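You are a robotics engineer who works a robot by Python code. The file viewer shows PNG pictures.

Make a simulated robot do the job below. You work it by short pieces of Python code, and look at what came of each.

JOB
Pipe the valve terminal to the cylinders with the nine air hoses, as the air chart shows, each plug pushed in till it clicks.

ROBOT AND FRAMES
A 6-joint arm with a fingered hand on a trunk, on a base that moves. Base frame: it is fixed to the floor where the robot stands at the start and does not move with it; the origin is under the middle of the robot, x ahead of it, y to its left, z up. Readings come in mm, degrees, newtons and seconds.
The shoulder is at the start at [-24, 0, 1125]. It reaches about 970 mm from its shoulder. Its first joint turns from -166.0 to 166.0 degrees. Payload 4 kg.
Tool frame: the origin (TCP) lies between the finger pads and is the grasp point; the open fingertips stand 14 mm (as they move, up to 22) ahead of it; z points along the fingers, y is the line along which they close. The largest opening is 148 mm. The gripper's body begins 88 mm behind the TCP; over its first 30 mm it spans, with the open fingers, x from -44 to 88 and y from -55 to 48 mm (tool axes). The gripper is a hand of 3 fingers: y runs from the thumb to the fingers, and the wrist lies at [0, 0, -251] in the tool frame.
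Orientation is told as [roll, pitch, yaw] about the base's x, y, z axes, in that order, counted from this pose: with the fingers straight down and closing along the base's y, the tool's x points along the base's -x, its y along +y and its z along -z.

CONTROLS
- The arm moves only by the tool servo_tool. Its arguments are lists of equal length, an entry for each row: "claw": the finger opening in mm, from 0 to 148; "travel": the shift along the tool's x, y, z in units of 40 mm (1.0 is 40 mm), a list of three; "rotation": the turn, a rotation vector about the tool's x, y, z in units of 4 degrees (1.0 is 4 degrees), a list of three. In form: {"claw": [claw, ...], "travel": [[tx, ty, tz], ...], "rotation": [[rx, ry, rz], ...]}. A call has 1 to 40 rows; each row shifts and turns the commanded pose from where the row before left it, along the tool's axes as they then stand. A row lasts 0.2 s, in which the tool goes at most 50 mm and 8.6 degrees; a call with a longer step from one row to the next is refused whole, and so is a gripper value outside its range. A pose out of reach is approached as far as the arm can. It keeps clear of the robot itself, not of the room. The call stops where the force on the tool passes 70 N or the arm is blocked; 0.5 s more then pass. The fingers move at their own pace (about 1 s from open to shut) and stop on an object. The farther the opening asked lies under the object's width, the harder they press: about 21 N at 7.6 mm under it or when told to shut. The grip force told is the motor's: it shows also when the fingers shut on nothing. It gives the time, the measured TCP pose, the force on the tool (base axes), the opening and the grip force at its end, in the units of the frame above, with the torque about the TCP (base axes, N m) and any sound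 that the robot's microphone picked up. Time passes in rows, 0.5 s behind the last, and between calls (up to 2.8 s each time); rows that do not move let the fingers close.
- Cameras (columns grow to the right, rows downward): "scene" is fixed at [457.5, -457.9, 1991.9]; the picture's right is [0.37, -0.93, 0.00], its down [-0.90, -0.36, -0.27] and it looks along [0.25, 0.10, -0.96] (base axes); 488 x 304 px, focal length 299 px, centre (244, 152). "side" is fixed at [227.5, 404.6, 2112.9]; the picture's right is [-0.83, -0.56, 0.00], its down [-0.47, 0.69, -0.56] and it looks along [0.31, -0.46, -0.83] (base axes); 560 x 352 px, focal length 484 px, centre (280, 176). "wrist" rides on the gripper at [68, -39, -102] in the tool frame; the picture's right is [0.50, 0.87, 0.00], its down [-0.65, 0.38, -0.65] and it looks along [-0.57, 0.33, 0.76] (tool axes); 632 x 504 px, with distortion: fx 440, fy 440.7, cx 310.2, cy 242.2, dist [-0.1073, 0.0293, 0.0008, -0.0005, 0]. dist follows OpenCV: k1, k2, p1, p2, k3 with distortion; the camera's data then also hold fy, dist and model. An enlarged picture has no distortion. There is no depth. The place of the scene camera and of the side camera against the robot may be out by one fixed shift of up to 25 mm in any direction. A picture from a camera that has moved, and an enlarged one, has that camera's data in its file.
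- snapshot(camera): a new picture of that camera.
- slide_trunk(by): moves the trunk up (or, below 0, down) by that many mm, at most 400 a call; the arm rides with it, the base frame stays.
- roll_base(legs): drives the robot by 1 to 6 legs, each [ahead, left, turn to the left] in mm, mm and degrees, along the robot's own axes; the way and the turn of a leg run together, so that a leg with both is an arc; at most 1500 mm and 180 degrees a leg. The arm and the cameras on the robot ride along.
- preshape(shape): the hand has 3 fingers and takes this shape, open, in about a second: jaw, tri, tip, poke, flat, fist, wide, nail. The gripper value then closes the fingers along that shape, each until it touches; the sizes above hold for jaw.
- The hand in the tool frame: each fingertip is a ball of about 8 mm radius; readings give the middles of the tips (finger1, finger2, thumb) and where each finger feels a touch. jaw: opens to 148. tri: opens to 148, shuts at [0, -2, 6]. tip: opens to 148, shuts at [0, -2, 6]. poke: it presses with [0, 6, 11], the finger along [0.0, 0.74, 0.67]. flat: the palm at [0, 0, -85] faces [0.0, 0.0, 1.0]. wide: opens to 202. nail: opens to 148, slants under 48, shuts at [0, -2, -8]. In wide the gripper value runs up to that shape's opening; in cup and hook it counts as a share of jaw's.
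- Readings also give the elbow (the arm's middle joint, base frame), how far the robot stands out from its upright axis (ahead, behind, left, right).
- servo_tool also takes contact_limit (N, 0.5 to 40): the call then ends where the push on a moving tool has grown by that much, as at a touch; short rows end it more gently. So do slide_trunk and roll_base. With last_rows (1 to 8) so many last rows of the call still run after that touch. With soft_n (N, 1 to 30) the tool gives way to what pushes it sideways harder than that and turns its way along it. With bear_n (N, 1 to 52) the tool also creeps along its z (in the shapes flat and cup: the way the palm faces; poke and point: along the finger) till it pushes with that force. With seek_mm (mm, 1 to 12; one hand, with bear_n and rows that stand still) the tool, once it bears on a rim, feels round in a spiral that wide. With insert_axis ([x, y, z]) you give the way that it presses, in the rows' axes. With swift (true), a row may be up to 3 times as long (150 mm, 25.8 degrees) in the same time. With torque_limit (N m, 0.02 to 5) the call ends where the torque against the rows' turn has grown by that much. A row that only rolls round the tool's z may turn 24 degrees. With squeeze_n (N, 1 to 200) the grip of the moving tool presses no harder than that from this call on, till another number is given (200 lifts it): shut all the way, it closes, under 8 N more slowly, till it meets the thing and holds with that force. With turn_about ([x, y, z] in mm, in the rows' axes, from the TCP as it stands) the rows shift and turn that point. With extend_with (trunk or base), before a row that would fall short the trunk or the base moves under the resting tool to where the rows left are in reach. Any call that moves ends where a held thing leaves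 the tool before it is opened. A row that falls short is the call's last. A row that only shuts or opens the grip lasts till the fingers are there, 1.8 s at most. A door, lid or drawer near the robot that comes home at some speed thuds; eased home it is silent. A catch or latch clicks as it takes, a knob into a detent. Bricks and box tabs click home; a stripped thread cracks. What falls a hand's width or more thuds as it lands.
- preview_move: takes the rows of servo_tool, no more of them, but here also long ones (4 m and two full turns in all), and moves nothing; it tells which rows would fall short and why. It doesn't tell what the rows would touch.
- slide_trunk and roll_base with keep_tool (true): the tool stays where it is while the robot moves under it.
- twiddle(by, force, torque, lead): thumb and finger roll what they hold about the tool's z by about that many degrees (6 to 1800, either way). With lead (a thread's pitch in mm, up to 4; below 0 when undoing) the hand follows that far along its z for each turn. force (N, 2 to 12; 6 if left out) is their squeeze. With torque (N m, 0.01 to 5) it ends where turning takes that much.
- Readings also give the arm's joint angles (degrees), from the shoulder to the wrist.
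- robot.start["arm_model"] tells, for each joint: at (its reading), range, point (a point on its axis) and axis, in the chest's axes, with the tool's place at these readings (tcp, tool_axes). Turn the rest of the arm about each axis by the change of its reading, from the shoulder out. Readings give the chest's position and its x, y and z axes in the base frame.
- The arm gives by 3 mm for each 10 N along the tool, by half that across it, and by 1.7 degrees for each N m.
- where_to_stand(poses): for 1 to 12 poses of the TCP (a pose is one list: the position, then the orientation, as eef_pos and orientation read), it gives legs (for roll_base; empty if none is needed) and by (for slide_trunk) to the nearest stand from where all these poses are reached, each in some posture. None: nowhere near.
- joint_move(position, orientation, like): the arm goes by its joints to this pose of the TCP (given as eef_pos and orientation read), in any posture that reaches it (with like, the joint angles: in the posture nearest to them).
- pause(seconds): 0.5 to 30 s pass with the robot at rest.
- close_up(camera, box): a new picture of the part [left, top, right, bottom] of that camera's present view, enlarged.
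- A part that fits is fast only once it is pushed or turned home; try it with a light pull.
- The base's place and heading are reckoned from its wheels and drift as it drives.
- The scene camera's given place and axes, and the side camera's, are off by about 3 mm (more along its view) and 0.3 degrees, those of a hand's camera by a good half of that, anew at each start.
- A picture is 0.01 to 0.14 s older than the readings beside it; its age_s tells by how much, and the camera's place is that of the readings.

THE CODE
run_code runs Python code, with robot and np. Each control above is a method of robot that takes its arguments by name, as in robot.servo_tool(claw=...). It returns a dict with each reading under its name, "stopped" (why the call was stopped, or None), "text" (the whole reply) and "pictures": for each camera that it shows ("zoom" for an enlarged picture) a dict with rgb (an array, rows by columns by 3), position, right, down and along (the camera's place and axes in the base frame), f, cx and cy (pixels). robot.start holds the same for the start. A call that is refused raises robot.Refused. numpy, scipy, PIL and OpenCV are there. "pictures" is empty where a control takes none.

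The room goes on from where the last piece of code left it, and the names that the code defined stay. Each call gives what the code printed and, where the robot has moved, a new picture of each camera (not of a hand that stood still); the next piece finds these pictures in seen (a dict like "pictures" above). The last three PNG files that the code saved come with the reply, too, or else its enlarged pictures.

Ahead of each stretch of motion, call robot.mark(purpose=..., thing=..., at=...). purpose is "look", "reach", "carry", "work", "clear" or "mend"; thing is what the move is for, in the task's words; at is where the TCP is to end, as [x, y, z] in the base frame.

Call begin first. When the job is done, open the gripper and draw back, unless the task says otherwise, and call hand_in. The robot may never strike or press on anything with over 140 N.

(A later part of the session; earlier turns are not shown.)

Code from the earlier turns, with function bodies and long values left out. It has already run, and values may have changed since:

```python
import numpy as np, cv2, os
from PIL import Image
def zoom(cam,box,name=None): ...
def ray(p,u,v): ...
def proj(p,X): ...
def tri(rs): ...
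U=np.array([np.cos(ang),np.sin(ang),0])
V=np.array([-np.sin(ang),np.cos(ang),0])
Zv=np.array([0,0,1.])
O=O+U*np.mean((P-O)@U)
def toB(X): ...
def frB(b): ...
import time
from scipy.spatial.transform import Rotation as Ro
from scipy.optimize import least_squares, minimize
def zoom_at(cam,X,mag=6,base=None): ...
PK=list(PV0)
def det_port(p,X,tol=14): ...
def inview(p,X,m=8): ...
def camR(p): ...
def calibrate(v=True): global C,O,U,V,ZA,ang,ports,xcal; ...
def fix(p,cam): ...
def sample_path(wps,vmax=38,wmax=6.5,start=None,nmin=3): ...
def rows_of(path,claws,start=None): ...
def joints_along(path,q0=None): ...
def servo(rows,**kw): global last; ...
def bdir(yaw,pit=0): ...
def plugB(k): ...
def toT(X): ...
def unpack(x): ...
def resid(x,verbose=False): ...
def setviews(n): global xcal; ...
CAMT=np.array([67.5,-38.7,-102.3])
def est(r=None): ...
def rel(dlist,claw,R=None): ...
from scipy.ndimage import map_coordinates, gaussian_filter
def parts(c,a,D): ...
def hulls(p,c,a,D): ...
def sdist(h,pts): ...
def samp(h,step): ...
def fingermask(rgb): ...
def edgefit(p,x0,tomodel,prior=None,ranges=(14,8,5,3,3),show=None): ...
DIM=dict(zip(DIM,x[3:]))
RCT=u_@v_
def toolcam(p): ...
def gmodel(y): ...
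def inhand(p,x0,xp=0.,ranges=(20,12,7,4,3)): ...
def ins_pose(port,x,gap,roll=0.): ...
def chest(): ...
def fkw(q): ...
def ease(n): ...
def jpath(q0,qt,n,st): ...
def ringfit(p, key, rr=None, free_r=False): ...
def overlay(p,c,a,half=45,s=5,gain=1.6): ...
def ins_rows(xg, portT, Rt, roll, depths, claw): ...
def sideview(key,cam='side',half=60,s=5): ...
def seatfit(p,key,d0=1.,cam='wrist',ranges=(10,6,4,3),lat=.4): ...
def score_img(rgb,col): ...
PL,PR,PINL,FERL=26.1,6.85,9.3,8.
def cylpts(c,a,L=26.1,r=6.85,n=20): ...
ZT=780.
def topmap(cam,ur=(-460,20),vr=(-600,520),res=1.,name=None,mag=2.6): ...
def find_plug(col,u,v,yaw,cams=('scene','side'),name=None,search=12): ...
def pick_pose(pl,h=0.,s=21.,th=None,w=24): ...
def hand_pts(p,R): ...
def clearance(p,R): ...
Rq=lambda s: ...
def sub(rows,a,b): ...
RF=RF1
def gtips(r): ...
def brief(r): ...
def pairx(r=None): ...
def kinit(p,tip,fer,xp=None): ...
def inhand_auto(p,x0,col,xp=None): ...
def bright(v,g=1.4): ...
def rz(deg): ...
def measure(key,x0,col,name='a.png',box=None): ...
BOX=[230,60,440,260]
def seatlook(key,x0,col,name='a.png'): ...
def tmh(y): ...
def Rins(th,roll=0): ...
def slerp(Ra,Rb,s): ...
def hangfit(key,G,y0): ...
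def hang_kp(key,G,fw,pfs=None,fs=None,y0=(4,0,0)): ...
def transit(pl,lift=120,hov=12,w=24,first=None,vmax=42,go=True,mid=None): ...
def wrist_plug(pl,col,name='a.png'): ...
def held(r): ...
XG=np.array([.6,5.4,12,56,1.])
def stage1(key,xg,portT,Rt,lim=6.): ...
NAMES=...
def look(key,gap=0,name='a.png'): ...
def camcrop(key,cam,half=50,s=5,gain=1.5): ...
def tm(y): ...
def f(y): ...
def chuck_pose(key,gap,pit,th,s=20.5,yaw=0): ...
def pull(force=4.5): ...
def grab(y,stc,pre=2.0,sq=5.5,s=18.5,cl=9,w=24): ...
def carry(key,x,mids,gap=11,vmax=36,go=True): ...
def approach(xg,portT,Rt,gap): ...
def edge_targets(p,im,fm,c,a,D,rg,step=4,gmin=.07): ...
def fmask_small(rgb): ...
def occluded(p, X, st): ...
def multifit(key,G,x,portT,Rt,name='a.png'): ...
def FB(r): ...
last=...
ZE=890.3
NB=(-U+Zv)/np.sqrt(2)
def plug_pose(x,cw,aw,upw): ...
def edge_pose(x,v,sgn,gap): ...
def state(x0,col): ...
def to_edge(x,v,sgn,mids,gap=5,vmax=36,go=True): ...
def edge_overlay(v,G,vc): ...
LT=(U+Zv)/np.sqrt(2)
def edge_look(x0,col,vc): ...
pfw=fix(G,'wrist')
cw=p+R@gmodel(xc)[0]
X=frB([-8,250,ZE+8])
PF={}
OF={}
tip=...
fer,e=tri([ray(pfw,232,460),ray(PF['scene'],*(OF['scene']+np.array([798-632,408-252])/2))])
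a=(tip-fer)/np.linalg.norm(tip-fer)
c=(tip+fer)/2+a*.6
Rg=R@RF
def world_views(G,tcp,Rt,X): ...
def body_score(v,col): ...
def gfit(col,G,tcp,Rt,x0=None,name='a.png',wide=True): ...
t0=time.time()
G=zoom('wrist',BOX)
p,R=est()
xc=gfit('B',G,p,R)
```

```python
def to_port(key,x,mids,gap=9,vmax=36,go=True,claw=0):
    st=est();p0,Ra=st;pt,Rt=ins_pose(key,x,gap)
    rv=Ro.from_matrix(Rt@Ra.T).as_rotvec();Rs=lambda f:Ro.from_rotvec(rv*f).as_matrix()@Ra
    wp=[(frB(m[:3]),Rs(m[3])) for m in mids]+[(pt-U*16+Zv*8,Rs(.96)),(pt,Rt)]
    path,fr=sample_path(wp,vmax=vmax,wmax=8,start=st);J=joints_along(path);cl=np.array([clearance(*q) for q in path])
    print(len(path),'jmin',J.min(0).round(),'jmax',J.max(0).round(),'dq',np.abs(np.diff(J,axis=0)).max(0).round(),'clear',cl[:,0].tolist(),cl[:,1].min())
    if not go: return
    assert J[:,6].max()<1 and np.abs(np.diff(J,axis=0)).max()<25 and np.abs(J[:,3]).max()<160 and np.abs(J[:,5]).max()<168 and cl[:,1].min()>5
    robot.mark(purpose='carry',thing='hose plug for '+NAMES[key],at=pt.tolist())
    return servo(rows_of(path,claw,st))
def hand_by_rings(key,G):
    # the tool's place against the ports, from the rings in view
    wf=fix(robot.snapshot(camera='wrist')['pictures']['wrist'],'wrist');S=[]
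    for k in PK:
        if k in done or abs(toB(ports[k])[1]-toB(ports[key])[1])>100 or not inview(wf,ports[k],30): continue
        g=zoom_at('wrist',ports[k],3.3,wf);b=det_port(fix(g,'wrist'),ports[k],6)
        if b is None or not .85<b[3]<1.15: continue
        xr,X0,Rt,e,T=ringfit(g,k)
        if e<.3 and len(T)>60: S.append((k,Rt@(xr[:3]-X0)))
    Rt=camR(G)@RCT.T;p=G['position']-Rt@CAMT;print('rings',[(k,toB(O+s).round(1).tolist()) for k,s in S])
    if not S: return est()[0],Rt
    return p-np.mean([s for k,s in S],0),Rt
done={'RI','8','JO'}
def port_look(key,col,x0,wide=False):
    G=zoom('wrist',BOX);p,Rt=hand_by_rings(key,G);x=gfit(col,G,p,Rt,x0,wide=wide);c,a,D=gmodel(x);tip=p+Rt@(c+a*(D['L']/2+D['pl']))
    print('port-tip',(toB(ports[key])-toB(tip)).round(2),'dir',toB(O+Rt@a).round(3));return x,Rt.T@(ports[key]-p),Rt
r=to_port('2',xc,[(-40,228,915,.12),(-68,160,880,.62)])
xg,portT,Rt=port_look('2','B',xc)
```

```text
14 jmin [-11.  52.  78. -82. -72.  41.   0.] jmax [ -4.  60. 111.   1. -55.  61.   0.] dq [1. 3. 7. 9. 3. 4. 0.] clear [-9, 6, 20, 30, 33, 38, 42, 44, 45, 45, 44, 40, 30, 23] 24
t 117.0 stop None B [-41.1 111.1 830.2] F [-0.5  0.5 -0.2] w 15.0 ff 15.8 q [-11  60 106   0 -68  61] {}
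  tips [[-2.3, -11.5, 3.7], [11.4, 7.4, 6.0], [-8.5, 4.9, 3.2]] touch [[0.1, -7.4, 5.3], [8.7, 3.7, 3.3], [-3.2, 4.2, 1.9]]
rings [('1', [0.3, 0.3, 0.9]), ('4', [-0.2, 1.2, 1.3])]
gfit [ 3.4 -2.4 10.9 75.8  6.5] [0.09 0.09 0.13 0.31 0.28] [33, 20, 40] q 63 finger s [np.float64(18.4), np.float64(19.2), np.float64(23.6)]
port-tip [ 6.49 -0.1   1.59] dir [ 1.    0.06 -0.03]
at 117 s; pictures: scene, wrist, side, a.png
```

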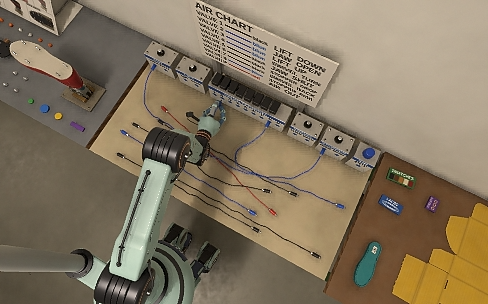

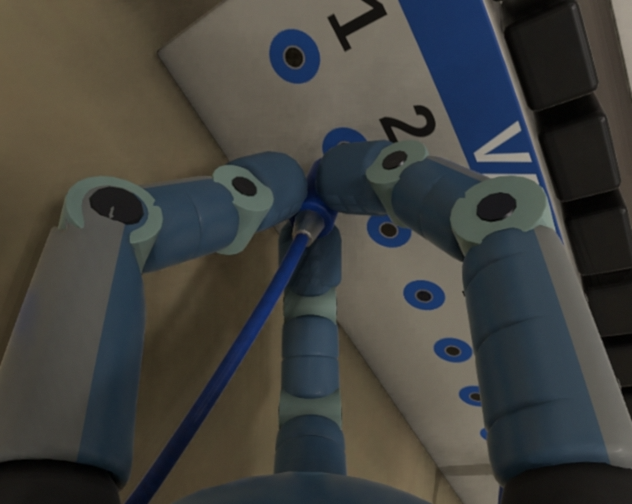

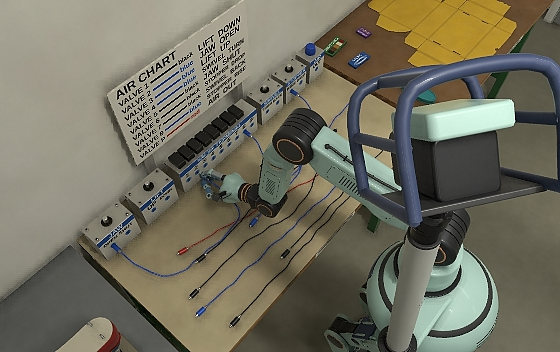

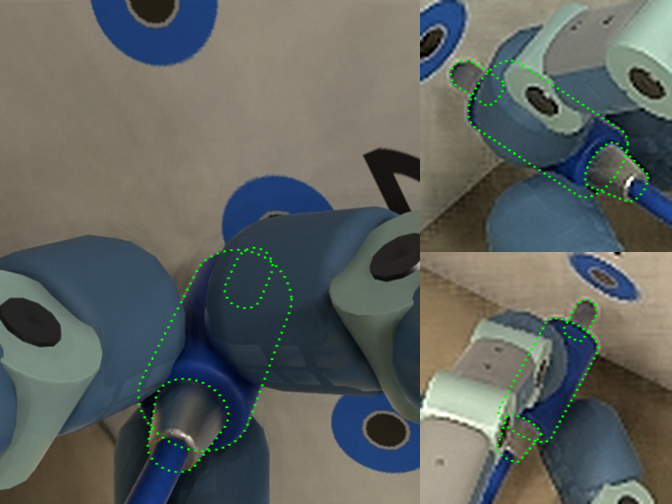

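```python
def push_home(key,xg,portT,Rt,d1=7.):
    rows,path=ins_rows(xg,portT,Rt,0,[0,2.5,5,d1],0)
    robot.mark(purpose='work',thing='hose plug into '+NAMES[key],at=(est()[0]+Rt@path[-1][0]+U*(9.3-d1)).tolist())
    r=servo(rows,contact_limit=14,squeeze_n=200)
    for i in range(5):
        if 'heard' in r or r['stopped'] and 'left' in r['stopped']: break
        F=FB(r);lat=np.where(np.abs(F[1:])>.7,F[1:]*.55,0);adv=float(np.clip((18+F[0])*.55+2,0,9)) if F[0]>-20 else 0.
        L=V*lat[0]+Zv*lat[1]
        r=servo(rel([L*.7+U*adv/3,L*.3+U*adv/3,U*adv/3],0))
    return r
r=push_home('2',xg,portT,Rt);G=look('2')
```

```text
t 118.5 stop None B [-31.2 113.8 832.1] F [-4.7 -2.2  0.5] w 15.7 ff 21.1 q [-13  61 104   6 -69  60] {}
  tips [[-0.4, -11.9, 4.2], [11.4, 7.4, 6.0], [-8.5, 4.9, 3.2]] touch [[0.7, -7.1, 6.1], [8.9, 4.7, 5.0], [-3.3, 3.4, 2.2]]
t 119.4 stop None B [-23.6 113.7 832.3] F [-12.3  -0.9  -0.1] w 15.8 ff 21.1 q [-13  61 103   6 -67  60] {'heard': 'snap'}
  tips [[-2.3, -10.3, 4.1], [11.1, 7.4, 3.7], [-8.5, 4.9, 3.2]] touch [[0.8, -7.6, 6.2], [7.5, 4.8, 4.2], [-3.4, 3.8, 2.2]]
at 119 s; pictures: scene, wrist, side, a.png
```

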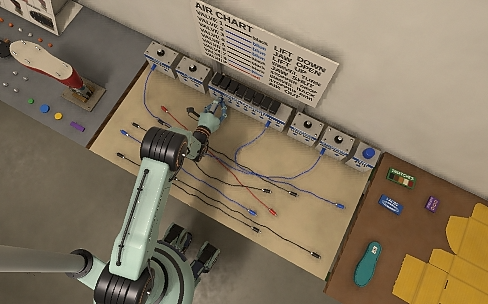

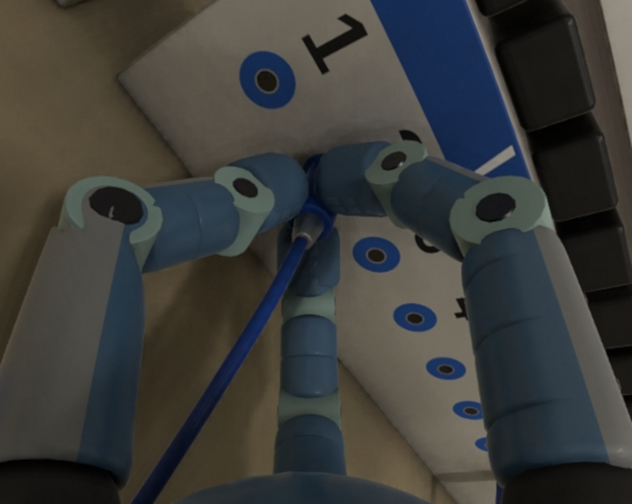

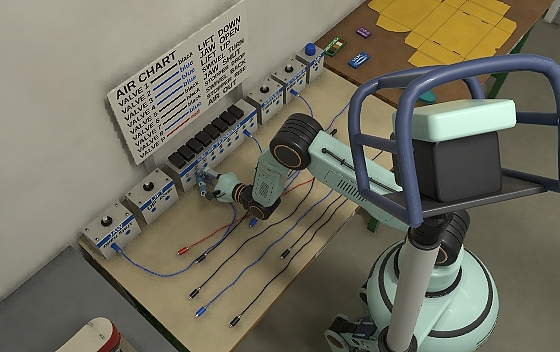

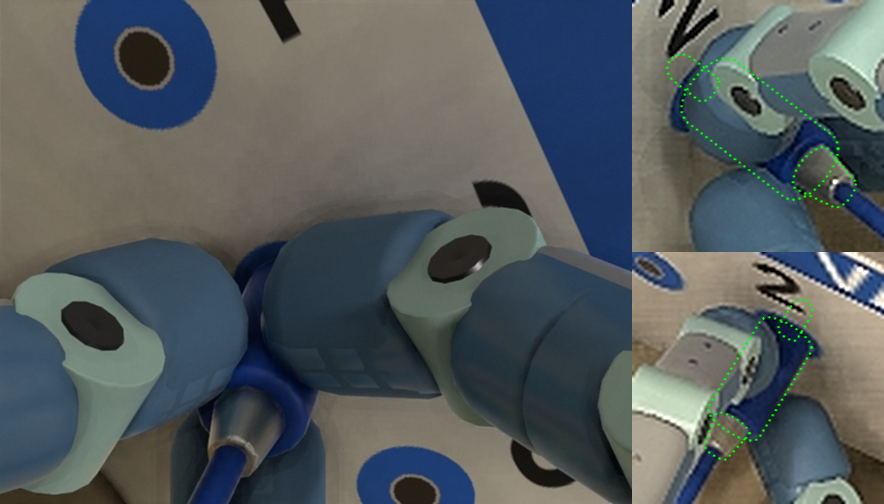

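```python
import inspect
print(FB(last))
robot.mark(purpose='work',thing='hose plug in port 2 (light pull check)',at=(est()[0]-U*3).tolist())
F=pull(2.5);print(F)
G=look('2',0,'a.png')
topmap('scene',name='b.png');topmap('side',name='c.png')
```

```text
[-12.27  -0.91  -0.1 ]
t 120.5 stop None B [-24.2 112.4 832.6] F [ 4.2 -0.7  1.1] w 15.7 ff 20.9 q [-13  61 103   6 -68  60] {}
  tips [[-1.6, -11.6, 3.8], [12.3, 7.8, 5.1], [-8.5, 4.9, 3.2]] touch [[0.3, -7.7, 6.1], [8.5, 5.4, 4.0], [-3.8, 3.1, 2.0]]
4.182602551591723
at 121 s; pictures: scene, wrist, side, a.png, b.png, c.png
```

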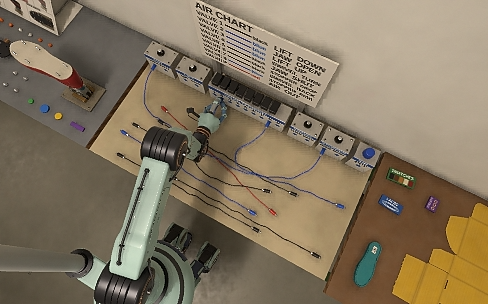

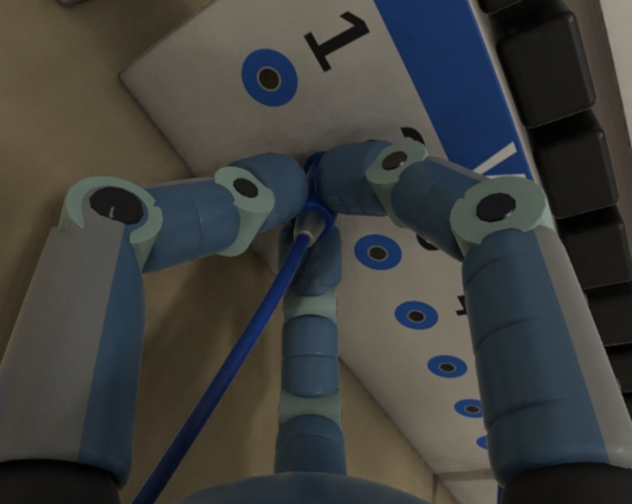

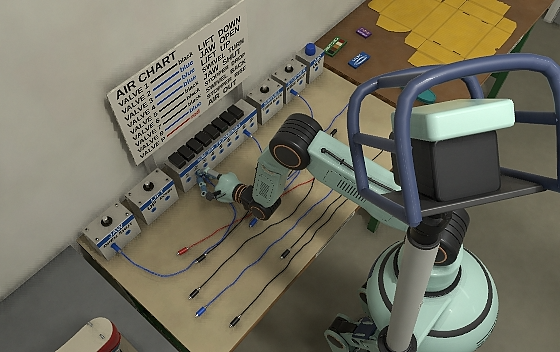

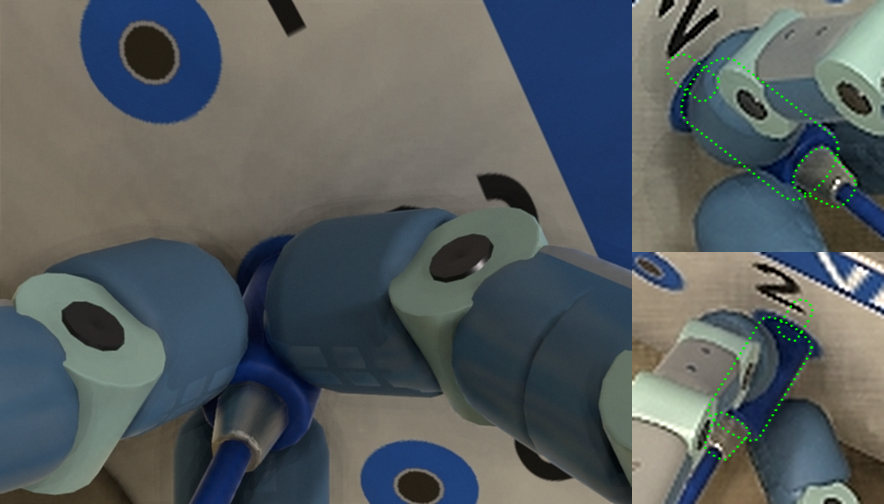

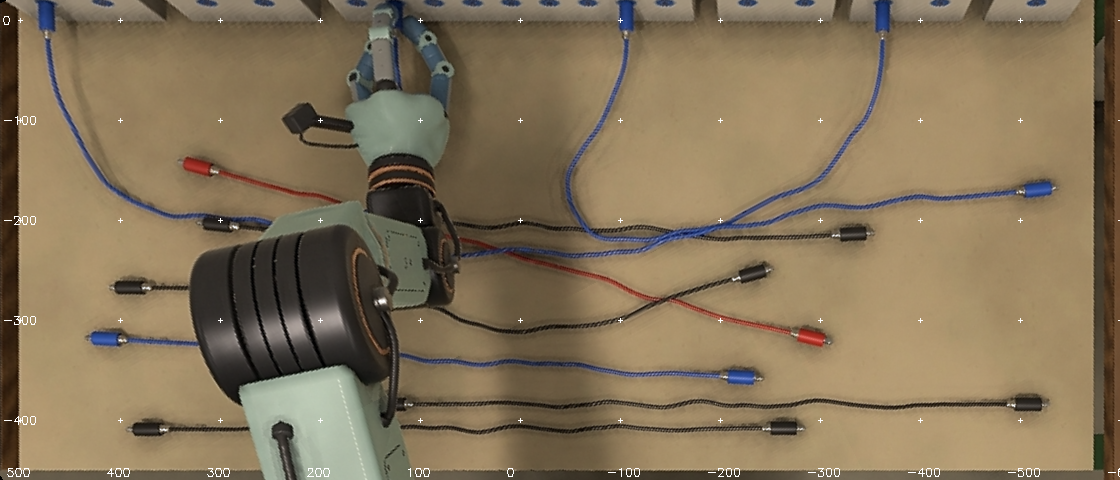

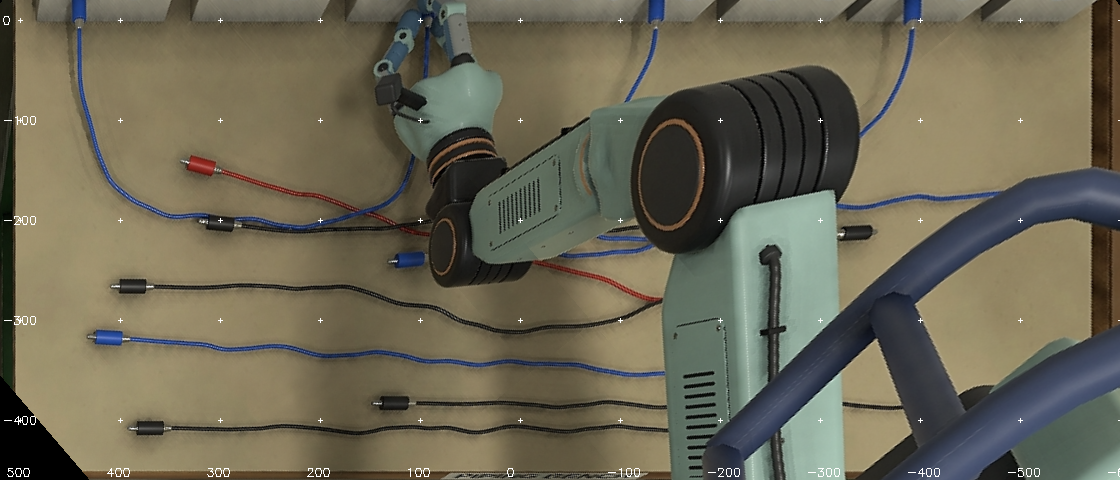

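```python
done.add('2')
print(last['text'])
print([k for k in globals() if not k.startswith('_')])
pR=find_plug('B',-167,-517,-83,name='a.png');pL=find_plug('B',-239,112,95,name='b.png',cams=('side',))
print(pR,pL)
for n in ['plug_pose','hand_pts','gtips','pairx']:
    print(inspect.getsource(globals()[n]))
```

```text
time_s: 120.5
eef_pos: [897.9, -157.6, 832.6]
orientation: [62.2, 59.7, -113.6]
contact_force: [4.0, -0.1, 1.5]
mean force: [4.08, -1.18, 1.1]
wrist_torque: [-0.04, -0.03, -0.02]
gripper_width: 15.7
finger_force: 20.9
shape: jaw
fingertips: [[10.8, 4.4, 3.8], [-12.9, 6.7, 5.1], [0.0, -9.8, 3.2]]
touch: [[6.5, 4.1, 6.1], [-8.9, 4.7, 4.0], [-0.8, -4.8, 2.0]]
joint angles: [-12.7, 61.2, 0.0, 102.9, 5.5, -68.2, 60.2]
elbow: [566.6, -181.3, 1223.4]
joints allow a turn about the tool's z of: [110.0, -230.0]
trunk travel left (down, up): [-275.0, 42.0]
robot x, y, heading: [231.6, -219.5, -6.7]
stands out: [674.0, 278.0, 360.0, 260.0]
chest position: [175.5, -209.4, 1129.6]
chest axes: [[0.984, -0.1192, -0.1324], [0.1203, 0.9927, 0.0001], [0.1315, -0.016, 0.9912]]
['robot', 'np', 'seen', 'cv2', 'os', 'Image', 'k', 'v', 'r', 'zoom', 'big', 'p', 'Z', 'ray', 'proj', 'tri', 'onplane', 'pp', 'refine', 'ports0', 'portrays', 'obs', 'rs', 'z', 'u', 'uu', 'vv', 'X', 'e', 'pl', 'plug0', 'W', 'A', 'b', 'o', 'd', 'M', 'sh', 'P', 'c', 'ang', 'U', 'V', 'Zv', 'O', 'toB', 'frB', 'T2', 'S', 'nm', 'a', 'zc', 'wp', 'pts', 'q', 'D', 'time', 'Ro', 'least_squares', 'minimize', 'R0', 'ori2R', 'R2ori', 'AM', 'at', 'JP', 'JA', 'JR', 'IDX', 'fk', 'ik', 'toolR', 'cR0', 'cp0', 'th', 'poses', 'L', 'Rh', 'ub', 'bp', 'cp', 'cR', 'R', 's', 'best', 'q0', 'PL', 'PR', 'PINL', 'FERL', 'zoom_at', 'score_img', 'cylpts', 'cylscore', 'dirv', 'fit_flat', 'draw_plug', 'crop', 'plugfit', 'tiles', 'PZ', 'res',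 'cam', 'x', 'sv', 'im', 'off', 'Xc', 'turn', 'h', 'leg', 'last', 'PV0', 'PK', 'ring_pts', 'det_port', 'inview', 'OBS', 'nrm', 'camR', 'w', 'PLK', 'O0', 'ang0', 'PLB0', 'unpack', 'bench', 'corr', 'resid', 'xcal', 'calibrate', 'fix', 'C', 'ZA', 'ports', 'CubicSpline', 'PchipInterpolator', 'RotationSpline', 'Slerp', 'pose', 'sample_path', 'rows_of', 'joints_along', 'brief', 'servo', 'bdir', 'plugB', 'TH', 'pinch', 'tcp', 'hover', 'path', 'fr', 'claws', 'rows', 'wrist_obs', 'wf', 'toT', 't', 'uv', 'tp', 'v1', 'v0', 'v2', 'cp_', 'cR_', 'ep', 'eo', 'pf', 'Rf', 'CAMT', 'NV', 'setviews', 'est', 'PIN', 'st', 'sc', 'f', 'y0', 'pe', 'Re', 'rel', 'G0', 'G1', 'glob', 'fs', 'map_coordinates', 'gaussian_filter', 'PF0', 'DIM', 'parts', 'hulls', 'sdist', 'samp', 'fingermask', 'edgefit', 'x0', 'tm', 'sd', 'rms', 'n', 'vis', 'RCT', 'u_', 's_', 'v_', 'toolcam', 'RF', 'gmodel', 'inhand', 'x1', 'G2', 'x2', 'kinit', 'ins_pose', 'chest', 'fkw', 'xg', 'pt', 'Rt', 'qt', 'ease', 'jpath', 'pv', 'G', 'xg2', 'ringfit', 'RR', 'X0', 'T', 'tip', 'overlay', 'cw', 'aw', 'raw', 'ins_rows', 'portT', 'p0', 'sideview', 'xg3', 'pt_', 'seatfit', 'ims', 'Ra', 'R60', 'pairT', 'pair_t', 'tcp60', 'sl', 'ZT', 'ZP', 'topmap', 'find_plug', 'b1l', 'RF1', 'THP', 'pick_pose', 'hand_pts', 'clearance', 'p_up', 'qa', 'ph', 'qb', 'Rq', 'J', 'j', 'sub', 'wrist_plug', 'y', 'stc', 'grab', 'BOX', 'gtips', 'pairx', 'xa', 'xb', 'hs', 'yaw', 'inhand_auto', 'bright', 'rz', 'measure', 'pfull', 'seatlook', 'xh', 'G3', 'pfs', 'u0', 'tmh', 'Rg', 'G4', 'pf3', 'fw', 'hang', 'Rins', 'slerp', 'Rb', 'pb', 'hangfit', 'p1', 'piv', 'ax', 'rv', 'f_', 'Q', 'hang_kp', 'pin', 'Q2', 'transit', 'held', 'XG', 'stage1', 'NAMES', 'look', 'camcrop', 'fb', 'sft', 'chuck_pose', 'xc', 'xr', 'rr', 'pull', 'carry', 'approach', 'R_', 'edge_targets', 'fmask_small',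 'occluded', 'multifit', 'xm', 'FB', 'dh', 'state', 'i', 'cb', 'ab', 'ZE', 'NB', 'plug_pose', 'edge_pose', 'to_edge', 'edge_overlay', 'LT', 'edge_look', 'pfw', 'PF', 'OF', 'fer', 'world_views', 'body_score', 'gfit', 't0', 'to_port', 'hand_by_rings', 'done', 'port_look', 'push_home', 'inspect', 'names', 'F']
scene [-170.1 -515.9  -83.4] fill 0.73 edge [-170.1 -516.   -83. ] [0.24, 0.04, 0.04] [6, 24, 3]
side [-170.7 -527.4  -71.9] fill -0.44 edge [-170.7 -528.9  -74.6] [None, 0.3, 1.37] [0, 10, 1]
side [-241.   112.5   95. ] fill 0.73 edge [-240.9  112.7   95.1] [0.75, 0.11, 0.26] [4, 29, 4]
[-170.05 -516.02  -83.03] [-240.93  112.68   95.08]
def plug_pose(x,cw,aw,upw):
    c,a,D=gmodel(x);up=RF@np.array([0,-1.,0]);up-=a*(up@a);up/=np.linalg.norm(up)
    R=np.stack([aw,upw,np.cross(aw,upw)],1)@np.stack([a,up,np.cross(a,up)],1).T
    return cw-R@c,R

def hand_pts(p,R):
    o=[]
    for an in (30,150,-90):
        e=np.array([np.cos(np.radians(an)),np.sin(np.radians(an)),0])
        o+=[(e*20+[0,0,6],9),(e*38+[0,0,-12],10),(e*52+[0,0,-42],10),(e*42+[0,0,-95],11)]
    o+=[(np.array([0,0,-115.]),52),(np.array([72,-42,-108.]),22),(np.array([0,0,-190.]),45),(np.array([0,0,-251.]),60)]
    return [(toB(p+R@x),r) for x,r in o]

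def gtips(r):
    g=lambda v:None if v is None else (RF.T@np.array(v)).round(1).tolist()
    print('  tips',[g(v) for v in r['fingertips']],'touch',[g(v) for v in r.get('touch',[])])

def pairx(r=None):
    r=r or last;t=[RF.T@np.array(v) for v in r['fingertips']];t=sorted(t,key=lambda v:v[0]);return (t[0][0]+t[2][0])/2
at 121 s; pictures: a.png, b.png
```

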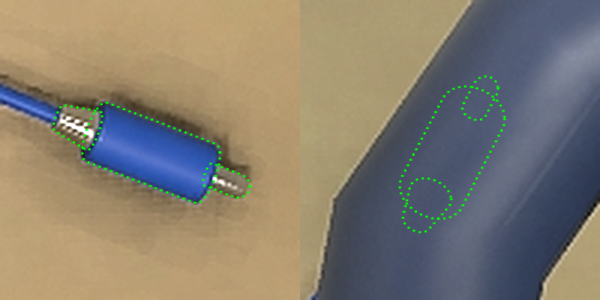

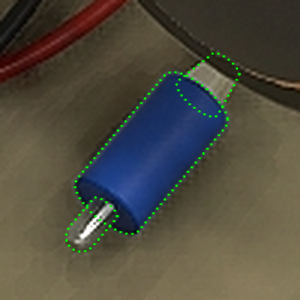

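```python
def cmdpose():
    p,R=est();F=np.array(last.get('mean force',last['contact_force']),float)
    return (p-.55*F*(np.linalg.norm(F)>1.5),R)
def transit(pl,lift=120,hov=12,w=24,vmax=42,go=True,mid=None,thing='hose plug'):
    p0,Ra=est();sc_=cmdpose();ph,Rh=pick_pose(pl,hov,s=20);b0=toB(p0);bh=toB(ph)
    dv=bh[1]-b0[1]
    w1=p0-U*24+Zv*4;w2=frB([min(b0[0]-55,-75),b0[1]+dv*.12,ZT+lift]);w3=frB([bh[0]+(b0[0]-70-bh[0])*.15,bh[1]-dv*.12,ZT+lift*.8])
    wp=[(w1,Ra),(w2,slerp(Ra,Rh,.22))]+(mid or [])+[(w3,slerp(Ra,Rh,.9)),(ph,Rh)]
    path,fr=sample_path(wp,vmax=vmax,wmax=8,start=(p0,Ra));path=[(p0,Ra)]+path
    J=joints_along(path);cl=np.array([clearance(*q) for q in path[3:]])
    print(len(path),'jmin',J.min(0).round(),'jmax',J.max(0).round(),'dq',np.abs(np.diff(J,axis=0)).max(0).round(),'clear',cl[:,0].min(),cl[:-3,1].min())
    rows=rows_of(path,w,sc_)
    if not go: return rows
    assert J[:,6].max()<1 and cl[:,0].min()>5
    robot.mark(purpose='reach',thing=thing,at=ph.tolist())
    r=servo(rows);print(toB(est()[0]).round(1),bh.round(1));return r
rows=transit(pR,go=False)
print(robot.preview_move(**rows)['text'])
```

```text
21 jmin [-15.  43.  77.   6. -72.  20.   0.] jmax [ 28.  63. 120.  84. -40.  61.   0.] dq [4. 6. 7. 8. 3. 7. 0.] clear 49 65
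every row is in reach
fingertips at the last pose, as now bent (base frame): [[687.0, -769.0, 820.0], [673.0, -760.0, 805.0], [694.0, -759.0, 807.0]]
at 121 s; pictures: scene, wrist, side
```

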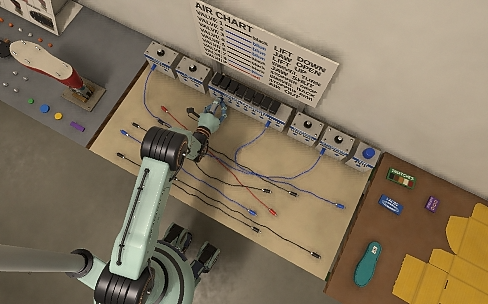

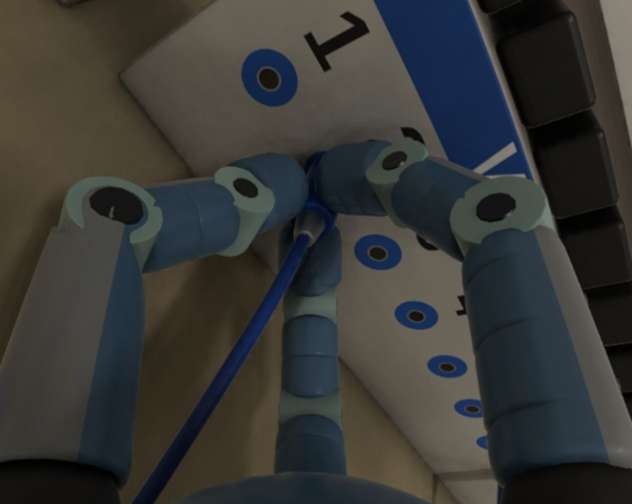

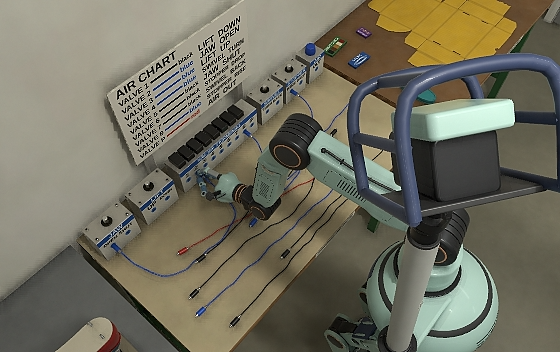

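```python
pe,Re=edge_pose(np.array(XG),-255,-1,4);ph,Rh=pick_pose(pR,12,s=20)
J=joints_along([(ph,Rh)]+[(ph+(pe-ph)*f,slerp(Rh,Re,f)) for f in np.linspace(.1,1,10)]);print(J[[0,5,-1]].round(),clearance(pe,Re))
robot.mark(purpose='clear',thing='hose plug in port 2',at=(est()[0]-U*24).tolist())
r=transit(pR,thing='blue hose, right plug')
y,stc=wrist_plug(pR,'B')
```

```text
[[ 28.  63.  77.  84. -40.  20.   0.]
 [ 15.  56.  84.  79. -46.  50.   0.]
 [  1.  56.  79.  81. -55.  71.   0.]] (-10, 85)
21 jmin [-15.  43.  77.   6. -72.  20.   0.] jmax [ 28.  63. 120.  84. -40.  61.   0.] dq [4. 6. 7. 8. 3. 7. 0.] clear 49 65
t 125.1 stop None B [-170.9 -509.8  815. ] F [ 0.5 -1.2  1.1] w 22.8 ff 0.0 q [ 28  63  77  84 -40  19] {}
  tips [[-1.5, -19.2, 4.9], [17.2, 8.8, 6.3], [-17.6, 9.6, 5.3]] touch []
[-169.9 -510.4  815. ] [-171.  -508.3  812. ]
wrist plug [-168.6 -516.9  -83.2    0.9] [0.1 0.2 0.1 0.2] [0.49, 0.47, 1.03] [28, 74, 23] vs [-170.1 -516.   -83. ]
at 125 s; pictures: scene, wrist, side, a.png
```

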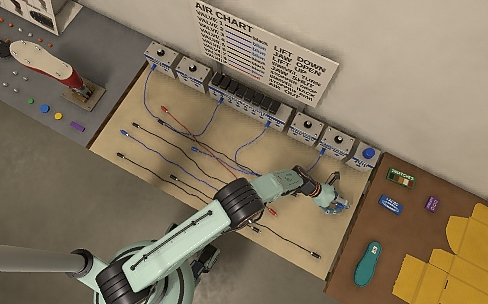

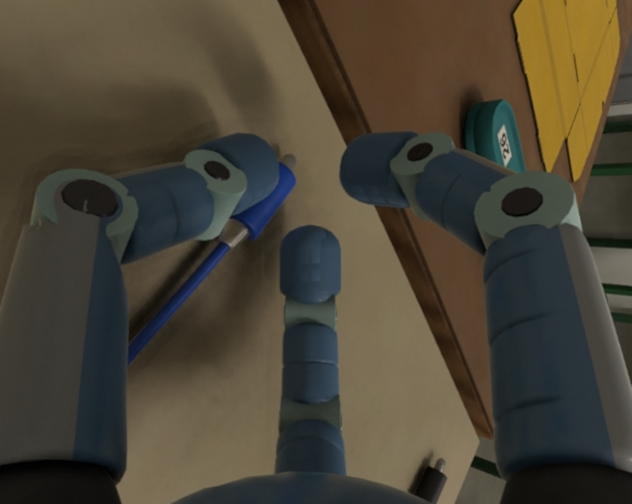

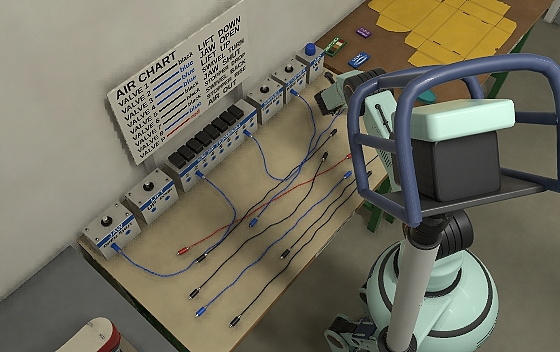

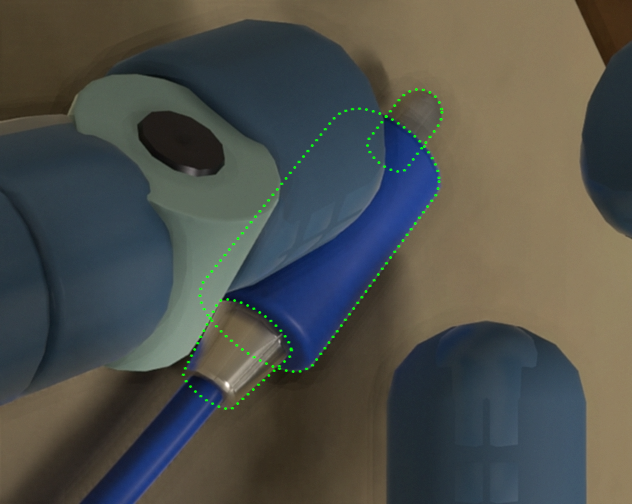

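```python
robot.mark(purpose='reach',thing='blue hose, right plug',at=pick_pose(y,y[3],s=19)[0].tolist())
r=grab(y,stc,pre=3,sq=5,s=19,w=23);print(held(r))
xa,v=state(XG,'B');Image.fromarray(v).save('a.png')
to_edge(xa,-255,-1,[(-120,-440,880,.3),(-60,-320,935,.75)],gap=3.5,go=False)
```

```text
t 126.3 stop None B [-172.  -507.7  800.1] F [ 1.1 -1.4  4.5] w 22.7 ff 0.1 q [ 28  65  76  83 -40  20] {}
  tips [[-1.5, -19.2, 4.9], [17.2, 8.8, 6.3], [-16.7, 8.9, 5.8]] touch [None, [19.7, 16.2, 11.3], [-14.7, 14.0, 14.5]]
t 127.3 stop None B [-171.7 -506.7  797.2] F [1.1 0.1 2.9] w 16.4 ff 5.0 q [ 28  65  76  83 -40  21] {}
  tips [[-0.6, -8.7, 2.8], [13.5, 5.1, 4.8], [-12.4, 6.9, 5.1]] touch [None, [7.5, 7.0, 5.9], [-8.9, 9.2, 8.8]]
True
inhand [ 0.75  2.95 12.69 56.43 -1.55] sd [0.29 0.2  0.48 0.56 0.43] [0.49, 0.51, 0.48] [17, 39, 23] tip [ 0.14 -9.4  31.29]
  pair up 1.7 s 21.2; third up 15.1 s 14.8
13 jmin [  1.  49.  76.  83. -55.  19.   0.] jmax [ 27.  64.  85.  87. -40.  66.   0.] dq [3. 4. 5. 1. 3. 6. 0.] clear [86, 89, 88, 83, 66, 58, 52, 44, 33, 25, 13, -8, -10]
at 127 s; pictures: scene, wrist, side, a.png
```

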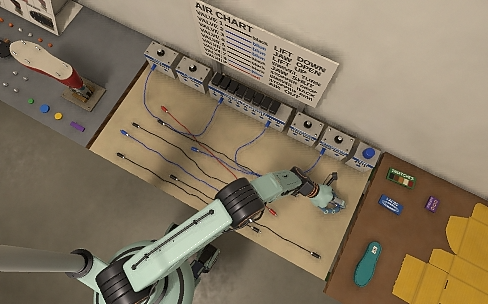

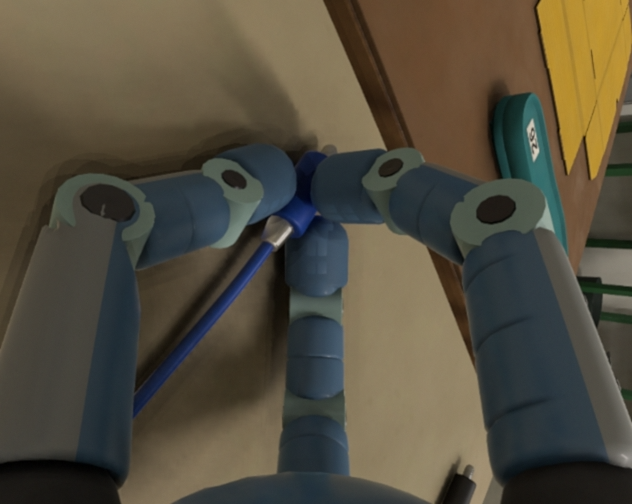

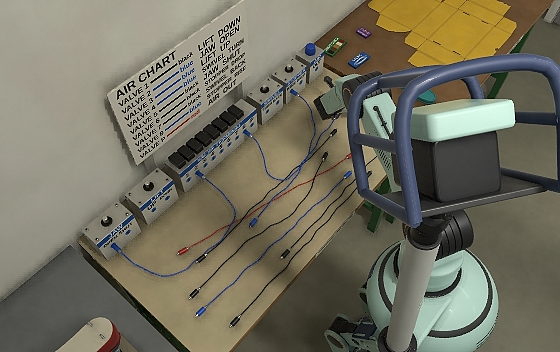

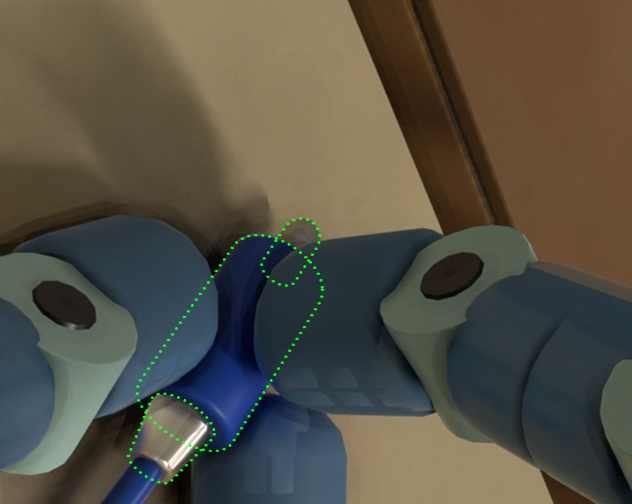

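```python
robot.mark(purpose='carry',thing='blue hose plug (to seat it in the fingers on the block edge)',at=edge_pose(xa,-390,-1,4)[0].tolist())
r=to_edge(xa,-390,-1,[(-125,-475,875,.35),(-62,-420,930,.8)],gap=4)
xc=edge_look(xa,'B',-390)
```

```text
10 jmin [ 14.  52.  70.  79. -46.  20.   0.] jmax [ 27.  64.  81.  84. -39.  63.   0.] dq [3. 4. 5. 1. 3. 8. 0.] clear [86, 89, 90, 75, 60, 50, 31, 14, -7, -10]
t 129.7 stop None B [ -14.4 -385.   902.4] F [0.5 0.7 0.4] w 16.9 ff 3.0 q [ 14  60  70  80 -46  63] {}
  tips [[-0.4, -12.3, 4.2], [13.9, 6.9, 6.7], [-12.8, 7.0, 4.7]] touch [None, [7.8, 8.3, 5.6], [-7.0, 7.9, 6.0]]
[ -13.7 -384.9  902.3] [ -13.5 -381.1  905.5]
inhand [ 0.76  4.69 14.29 55.48 -1.62] sd [0.26 0.19 0.44 0.63 0.46] [0.5, 0.43, 0.42] [15, 44, 21] tip [ 0.13 -7.97 32.68]
  pair up 3.0 s 21.4; third up 19.7 s 11.7
gap -0.4 lat -2.5 dir [-0.01 -1.    0.02]
at 130 s; pictures: scene, wrist, side, a.png
```

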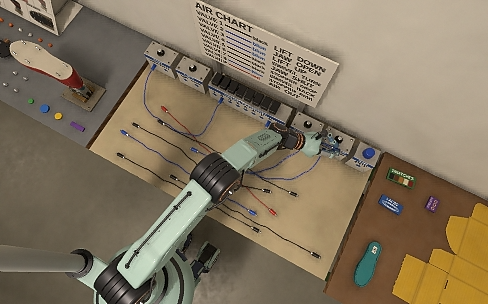

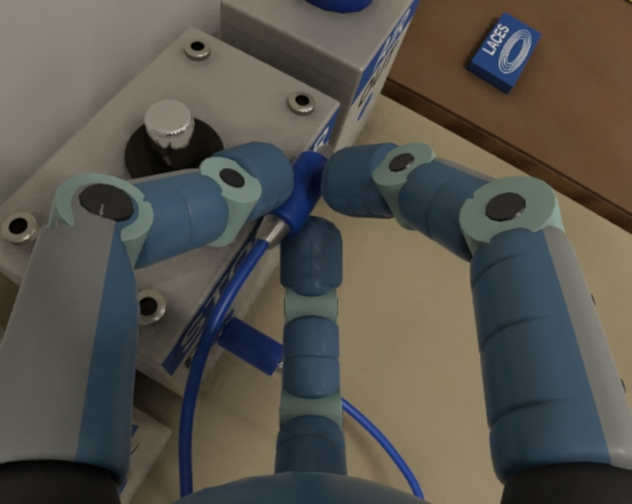

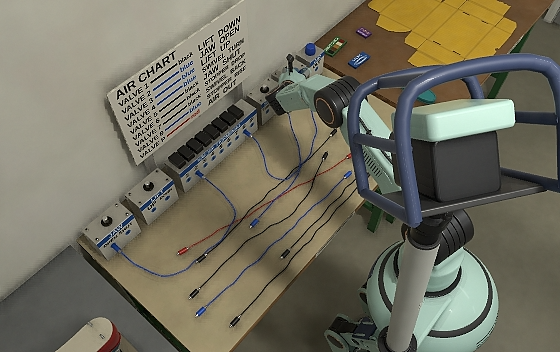

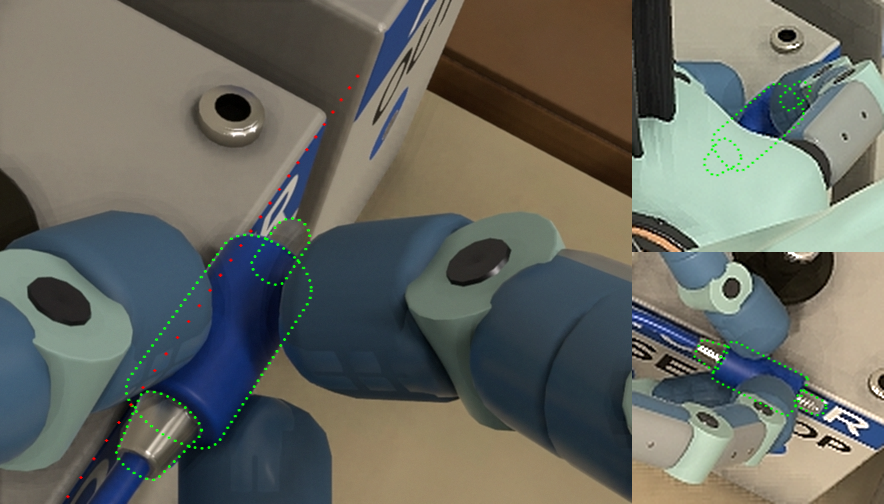

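```python
robot.mark(purpose='work',thing='blue hose plug (seat it in the fingers)',at=(est()[0]-NB*8).tolist())
r=servo(rel([-NB*3.5+LT*.3]*4,9),contact_limit=12)
xc=edge_look(xc,'B',-390)
```

```text
t 130.9 stop None B [  -5.6 -381.6  896. ] F [-5.4  0.9  4. ] w 16.7 ff 4.9 q [ 13  62  67  82 -46  61] {}
  tips [[-0.0, -15.7, 4.4], [12.7, 7.7, 5.7], [-10.5, 7.0, 4.8]] touch [[-0.0, -12.8, 12.4], [7.1, 4.3, 3.8], [-5.2, 4.2, 3.2]]
inhand [ 1.85  1.73 13.62 51.57  1.69] sd [0.35 0.23 0.57 1.06 0.65] [0.96, 0.62, 1.29] [7, 44, 16] tip [  2.51 -12.15  31.11]
  pair up 0.8 s 23.0; third up 19.4 s 9.4
gap -7.8 lat -1.7 dir [-0.11 -0.99  0.03]
at 131 s; pictures: scene, wrist, side, a.png
```

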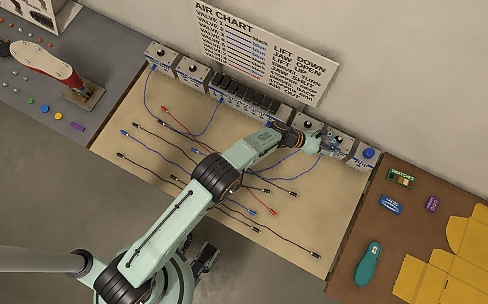

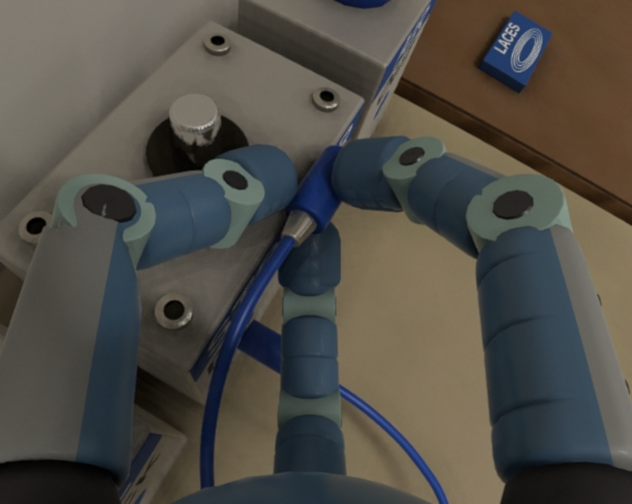

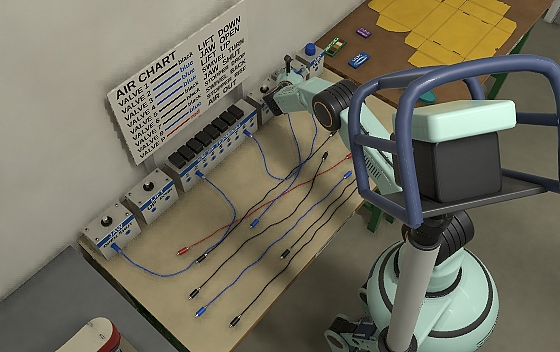

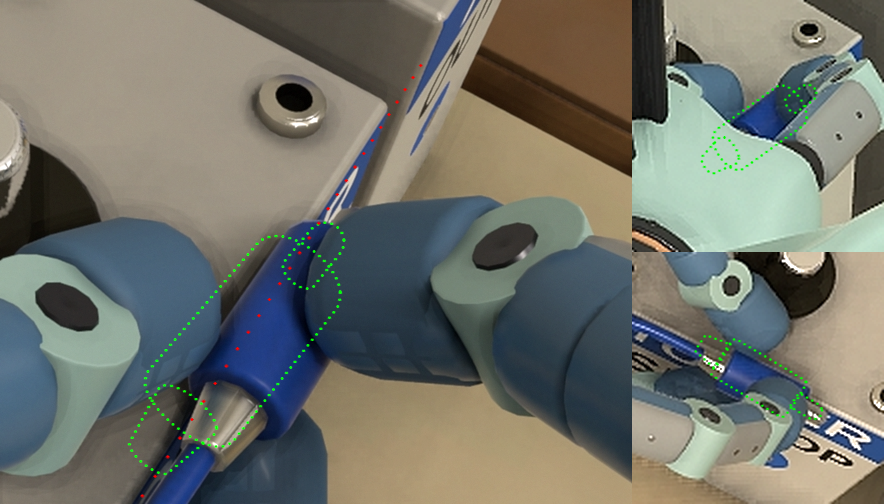

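```python
r=servo(rel([NB*.8,NB*1.2,NB*1.5,NB*2.5,NB*8],[0]*5),squeeze_n=16)
G=zoom('wrist',BOX);p,R=est();x=gfit('B',G,p,R)
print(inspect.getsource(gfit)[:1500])
```

```text
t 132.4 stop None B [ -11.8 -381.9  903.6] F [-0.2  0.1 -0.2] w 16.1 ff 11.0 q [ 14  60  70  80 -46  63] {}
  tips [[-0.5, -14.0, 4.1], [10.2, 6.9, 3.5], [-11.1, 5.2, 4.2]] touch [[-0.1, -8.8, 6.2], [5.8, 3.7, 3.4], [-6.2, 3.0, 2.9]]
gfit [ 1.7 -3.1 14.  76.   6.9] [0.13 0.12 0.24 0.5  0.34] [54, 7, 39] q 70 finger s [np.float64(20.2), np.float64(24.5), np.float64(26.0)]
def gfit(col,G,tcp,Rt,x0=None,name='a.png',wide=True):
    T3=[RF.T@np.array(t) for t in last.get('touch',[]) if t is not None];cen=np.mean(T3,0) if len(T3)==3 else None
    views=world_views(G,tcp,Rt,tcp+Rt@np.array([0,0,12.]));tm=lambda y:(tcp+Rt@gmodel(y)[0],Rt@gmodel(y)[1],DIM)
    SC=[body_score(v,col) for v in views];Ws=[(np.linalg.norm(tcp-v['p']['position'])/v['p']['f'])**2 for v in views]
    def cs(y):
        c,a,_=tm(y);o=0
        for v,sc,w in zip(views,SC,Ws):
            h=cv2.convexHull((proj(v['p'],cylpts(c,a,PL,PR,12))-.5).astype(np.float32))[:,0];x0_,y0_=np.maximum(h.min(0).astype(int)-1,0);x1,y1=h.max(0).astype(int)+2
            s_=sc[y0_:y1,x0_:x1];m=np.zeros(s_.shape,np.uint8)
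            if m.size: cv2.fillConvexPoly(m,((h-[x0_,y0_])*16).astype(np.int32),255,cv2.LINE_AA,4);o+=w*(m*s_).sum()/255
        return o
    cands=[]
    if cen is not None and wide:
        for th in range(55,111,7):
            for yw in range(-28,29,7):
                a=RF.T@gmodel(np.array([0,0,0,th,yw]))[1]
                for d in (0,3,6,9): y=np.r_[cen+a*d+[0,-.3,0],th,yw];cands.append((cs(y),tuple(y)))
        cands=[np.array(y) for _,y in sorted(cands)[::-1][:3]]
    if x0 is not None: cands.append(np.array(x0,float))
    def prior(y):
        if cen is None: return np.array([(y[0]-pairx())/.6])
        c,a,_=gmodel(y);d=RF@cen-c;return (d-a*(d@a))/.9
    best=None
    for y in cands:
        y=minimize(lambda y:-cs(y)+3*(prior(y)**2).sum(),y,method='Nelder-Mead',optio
at 132 s; pictures: scene, wrist, side, a.png
```

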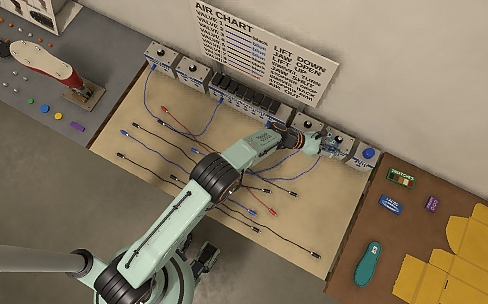

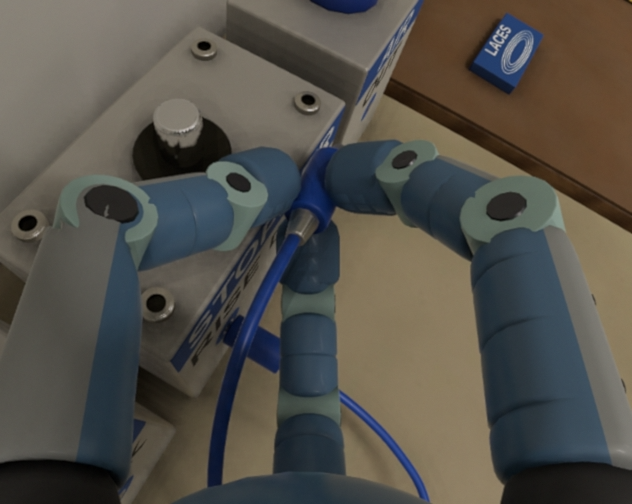

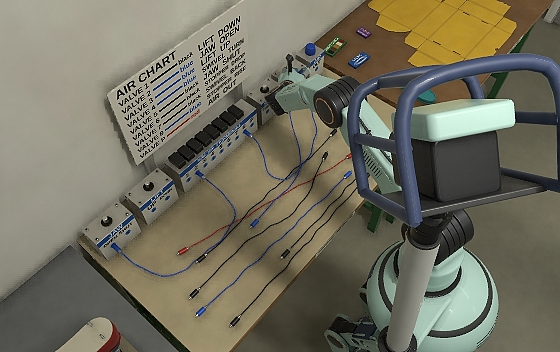

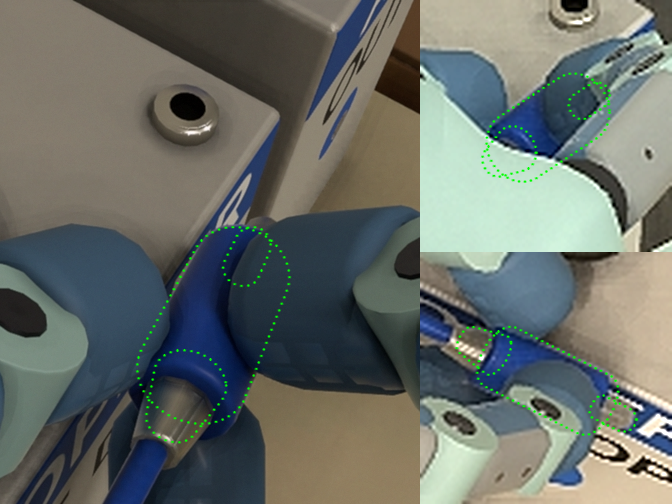

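```python
x=gfit('B',G,p,R,x0=[.3,-1.2,11,66,4],wide=False)
xi,v=inhand_auto(G,np.array([0,-1.2,11,66,4]),'B',xp=0.);Image.fromarray(bright(v)).save('b.png')
print(DIM,BOX)
```

```text
gfit [ 0.9 -1.9 11.9 61.3  3.8] [0.15 0.13 0.25 0.48 0.31] [66, 8, 41] q 71 finger s [np.float64(14.1), np.float64(24.0), np.float64(24.0)]
inhand [ 1.18 -0.44 10.94 48.78 -9.22] sd [0.28 0.2  0.45 1.22 0.87] [0.7, 1.13, 0.76] [8, 41, 19] tip [ -2.4  -14.97  27.52]
{'L': np.float64(26.12377699531453), 'r': np.float64(6.874403180391687), 'pl': np.float64(9.274171924026287), 'pr': np.float64(2.5813468465439877), 'fl': np.float64(7.939550473730207), 'f0': np.float64(4.492259698507015), 'f1': np.float64(2.9892657391783337)} [230, 60, 440, 260]
at 132 s; pictures: a.png, b.png
```

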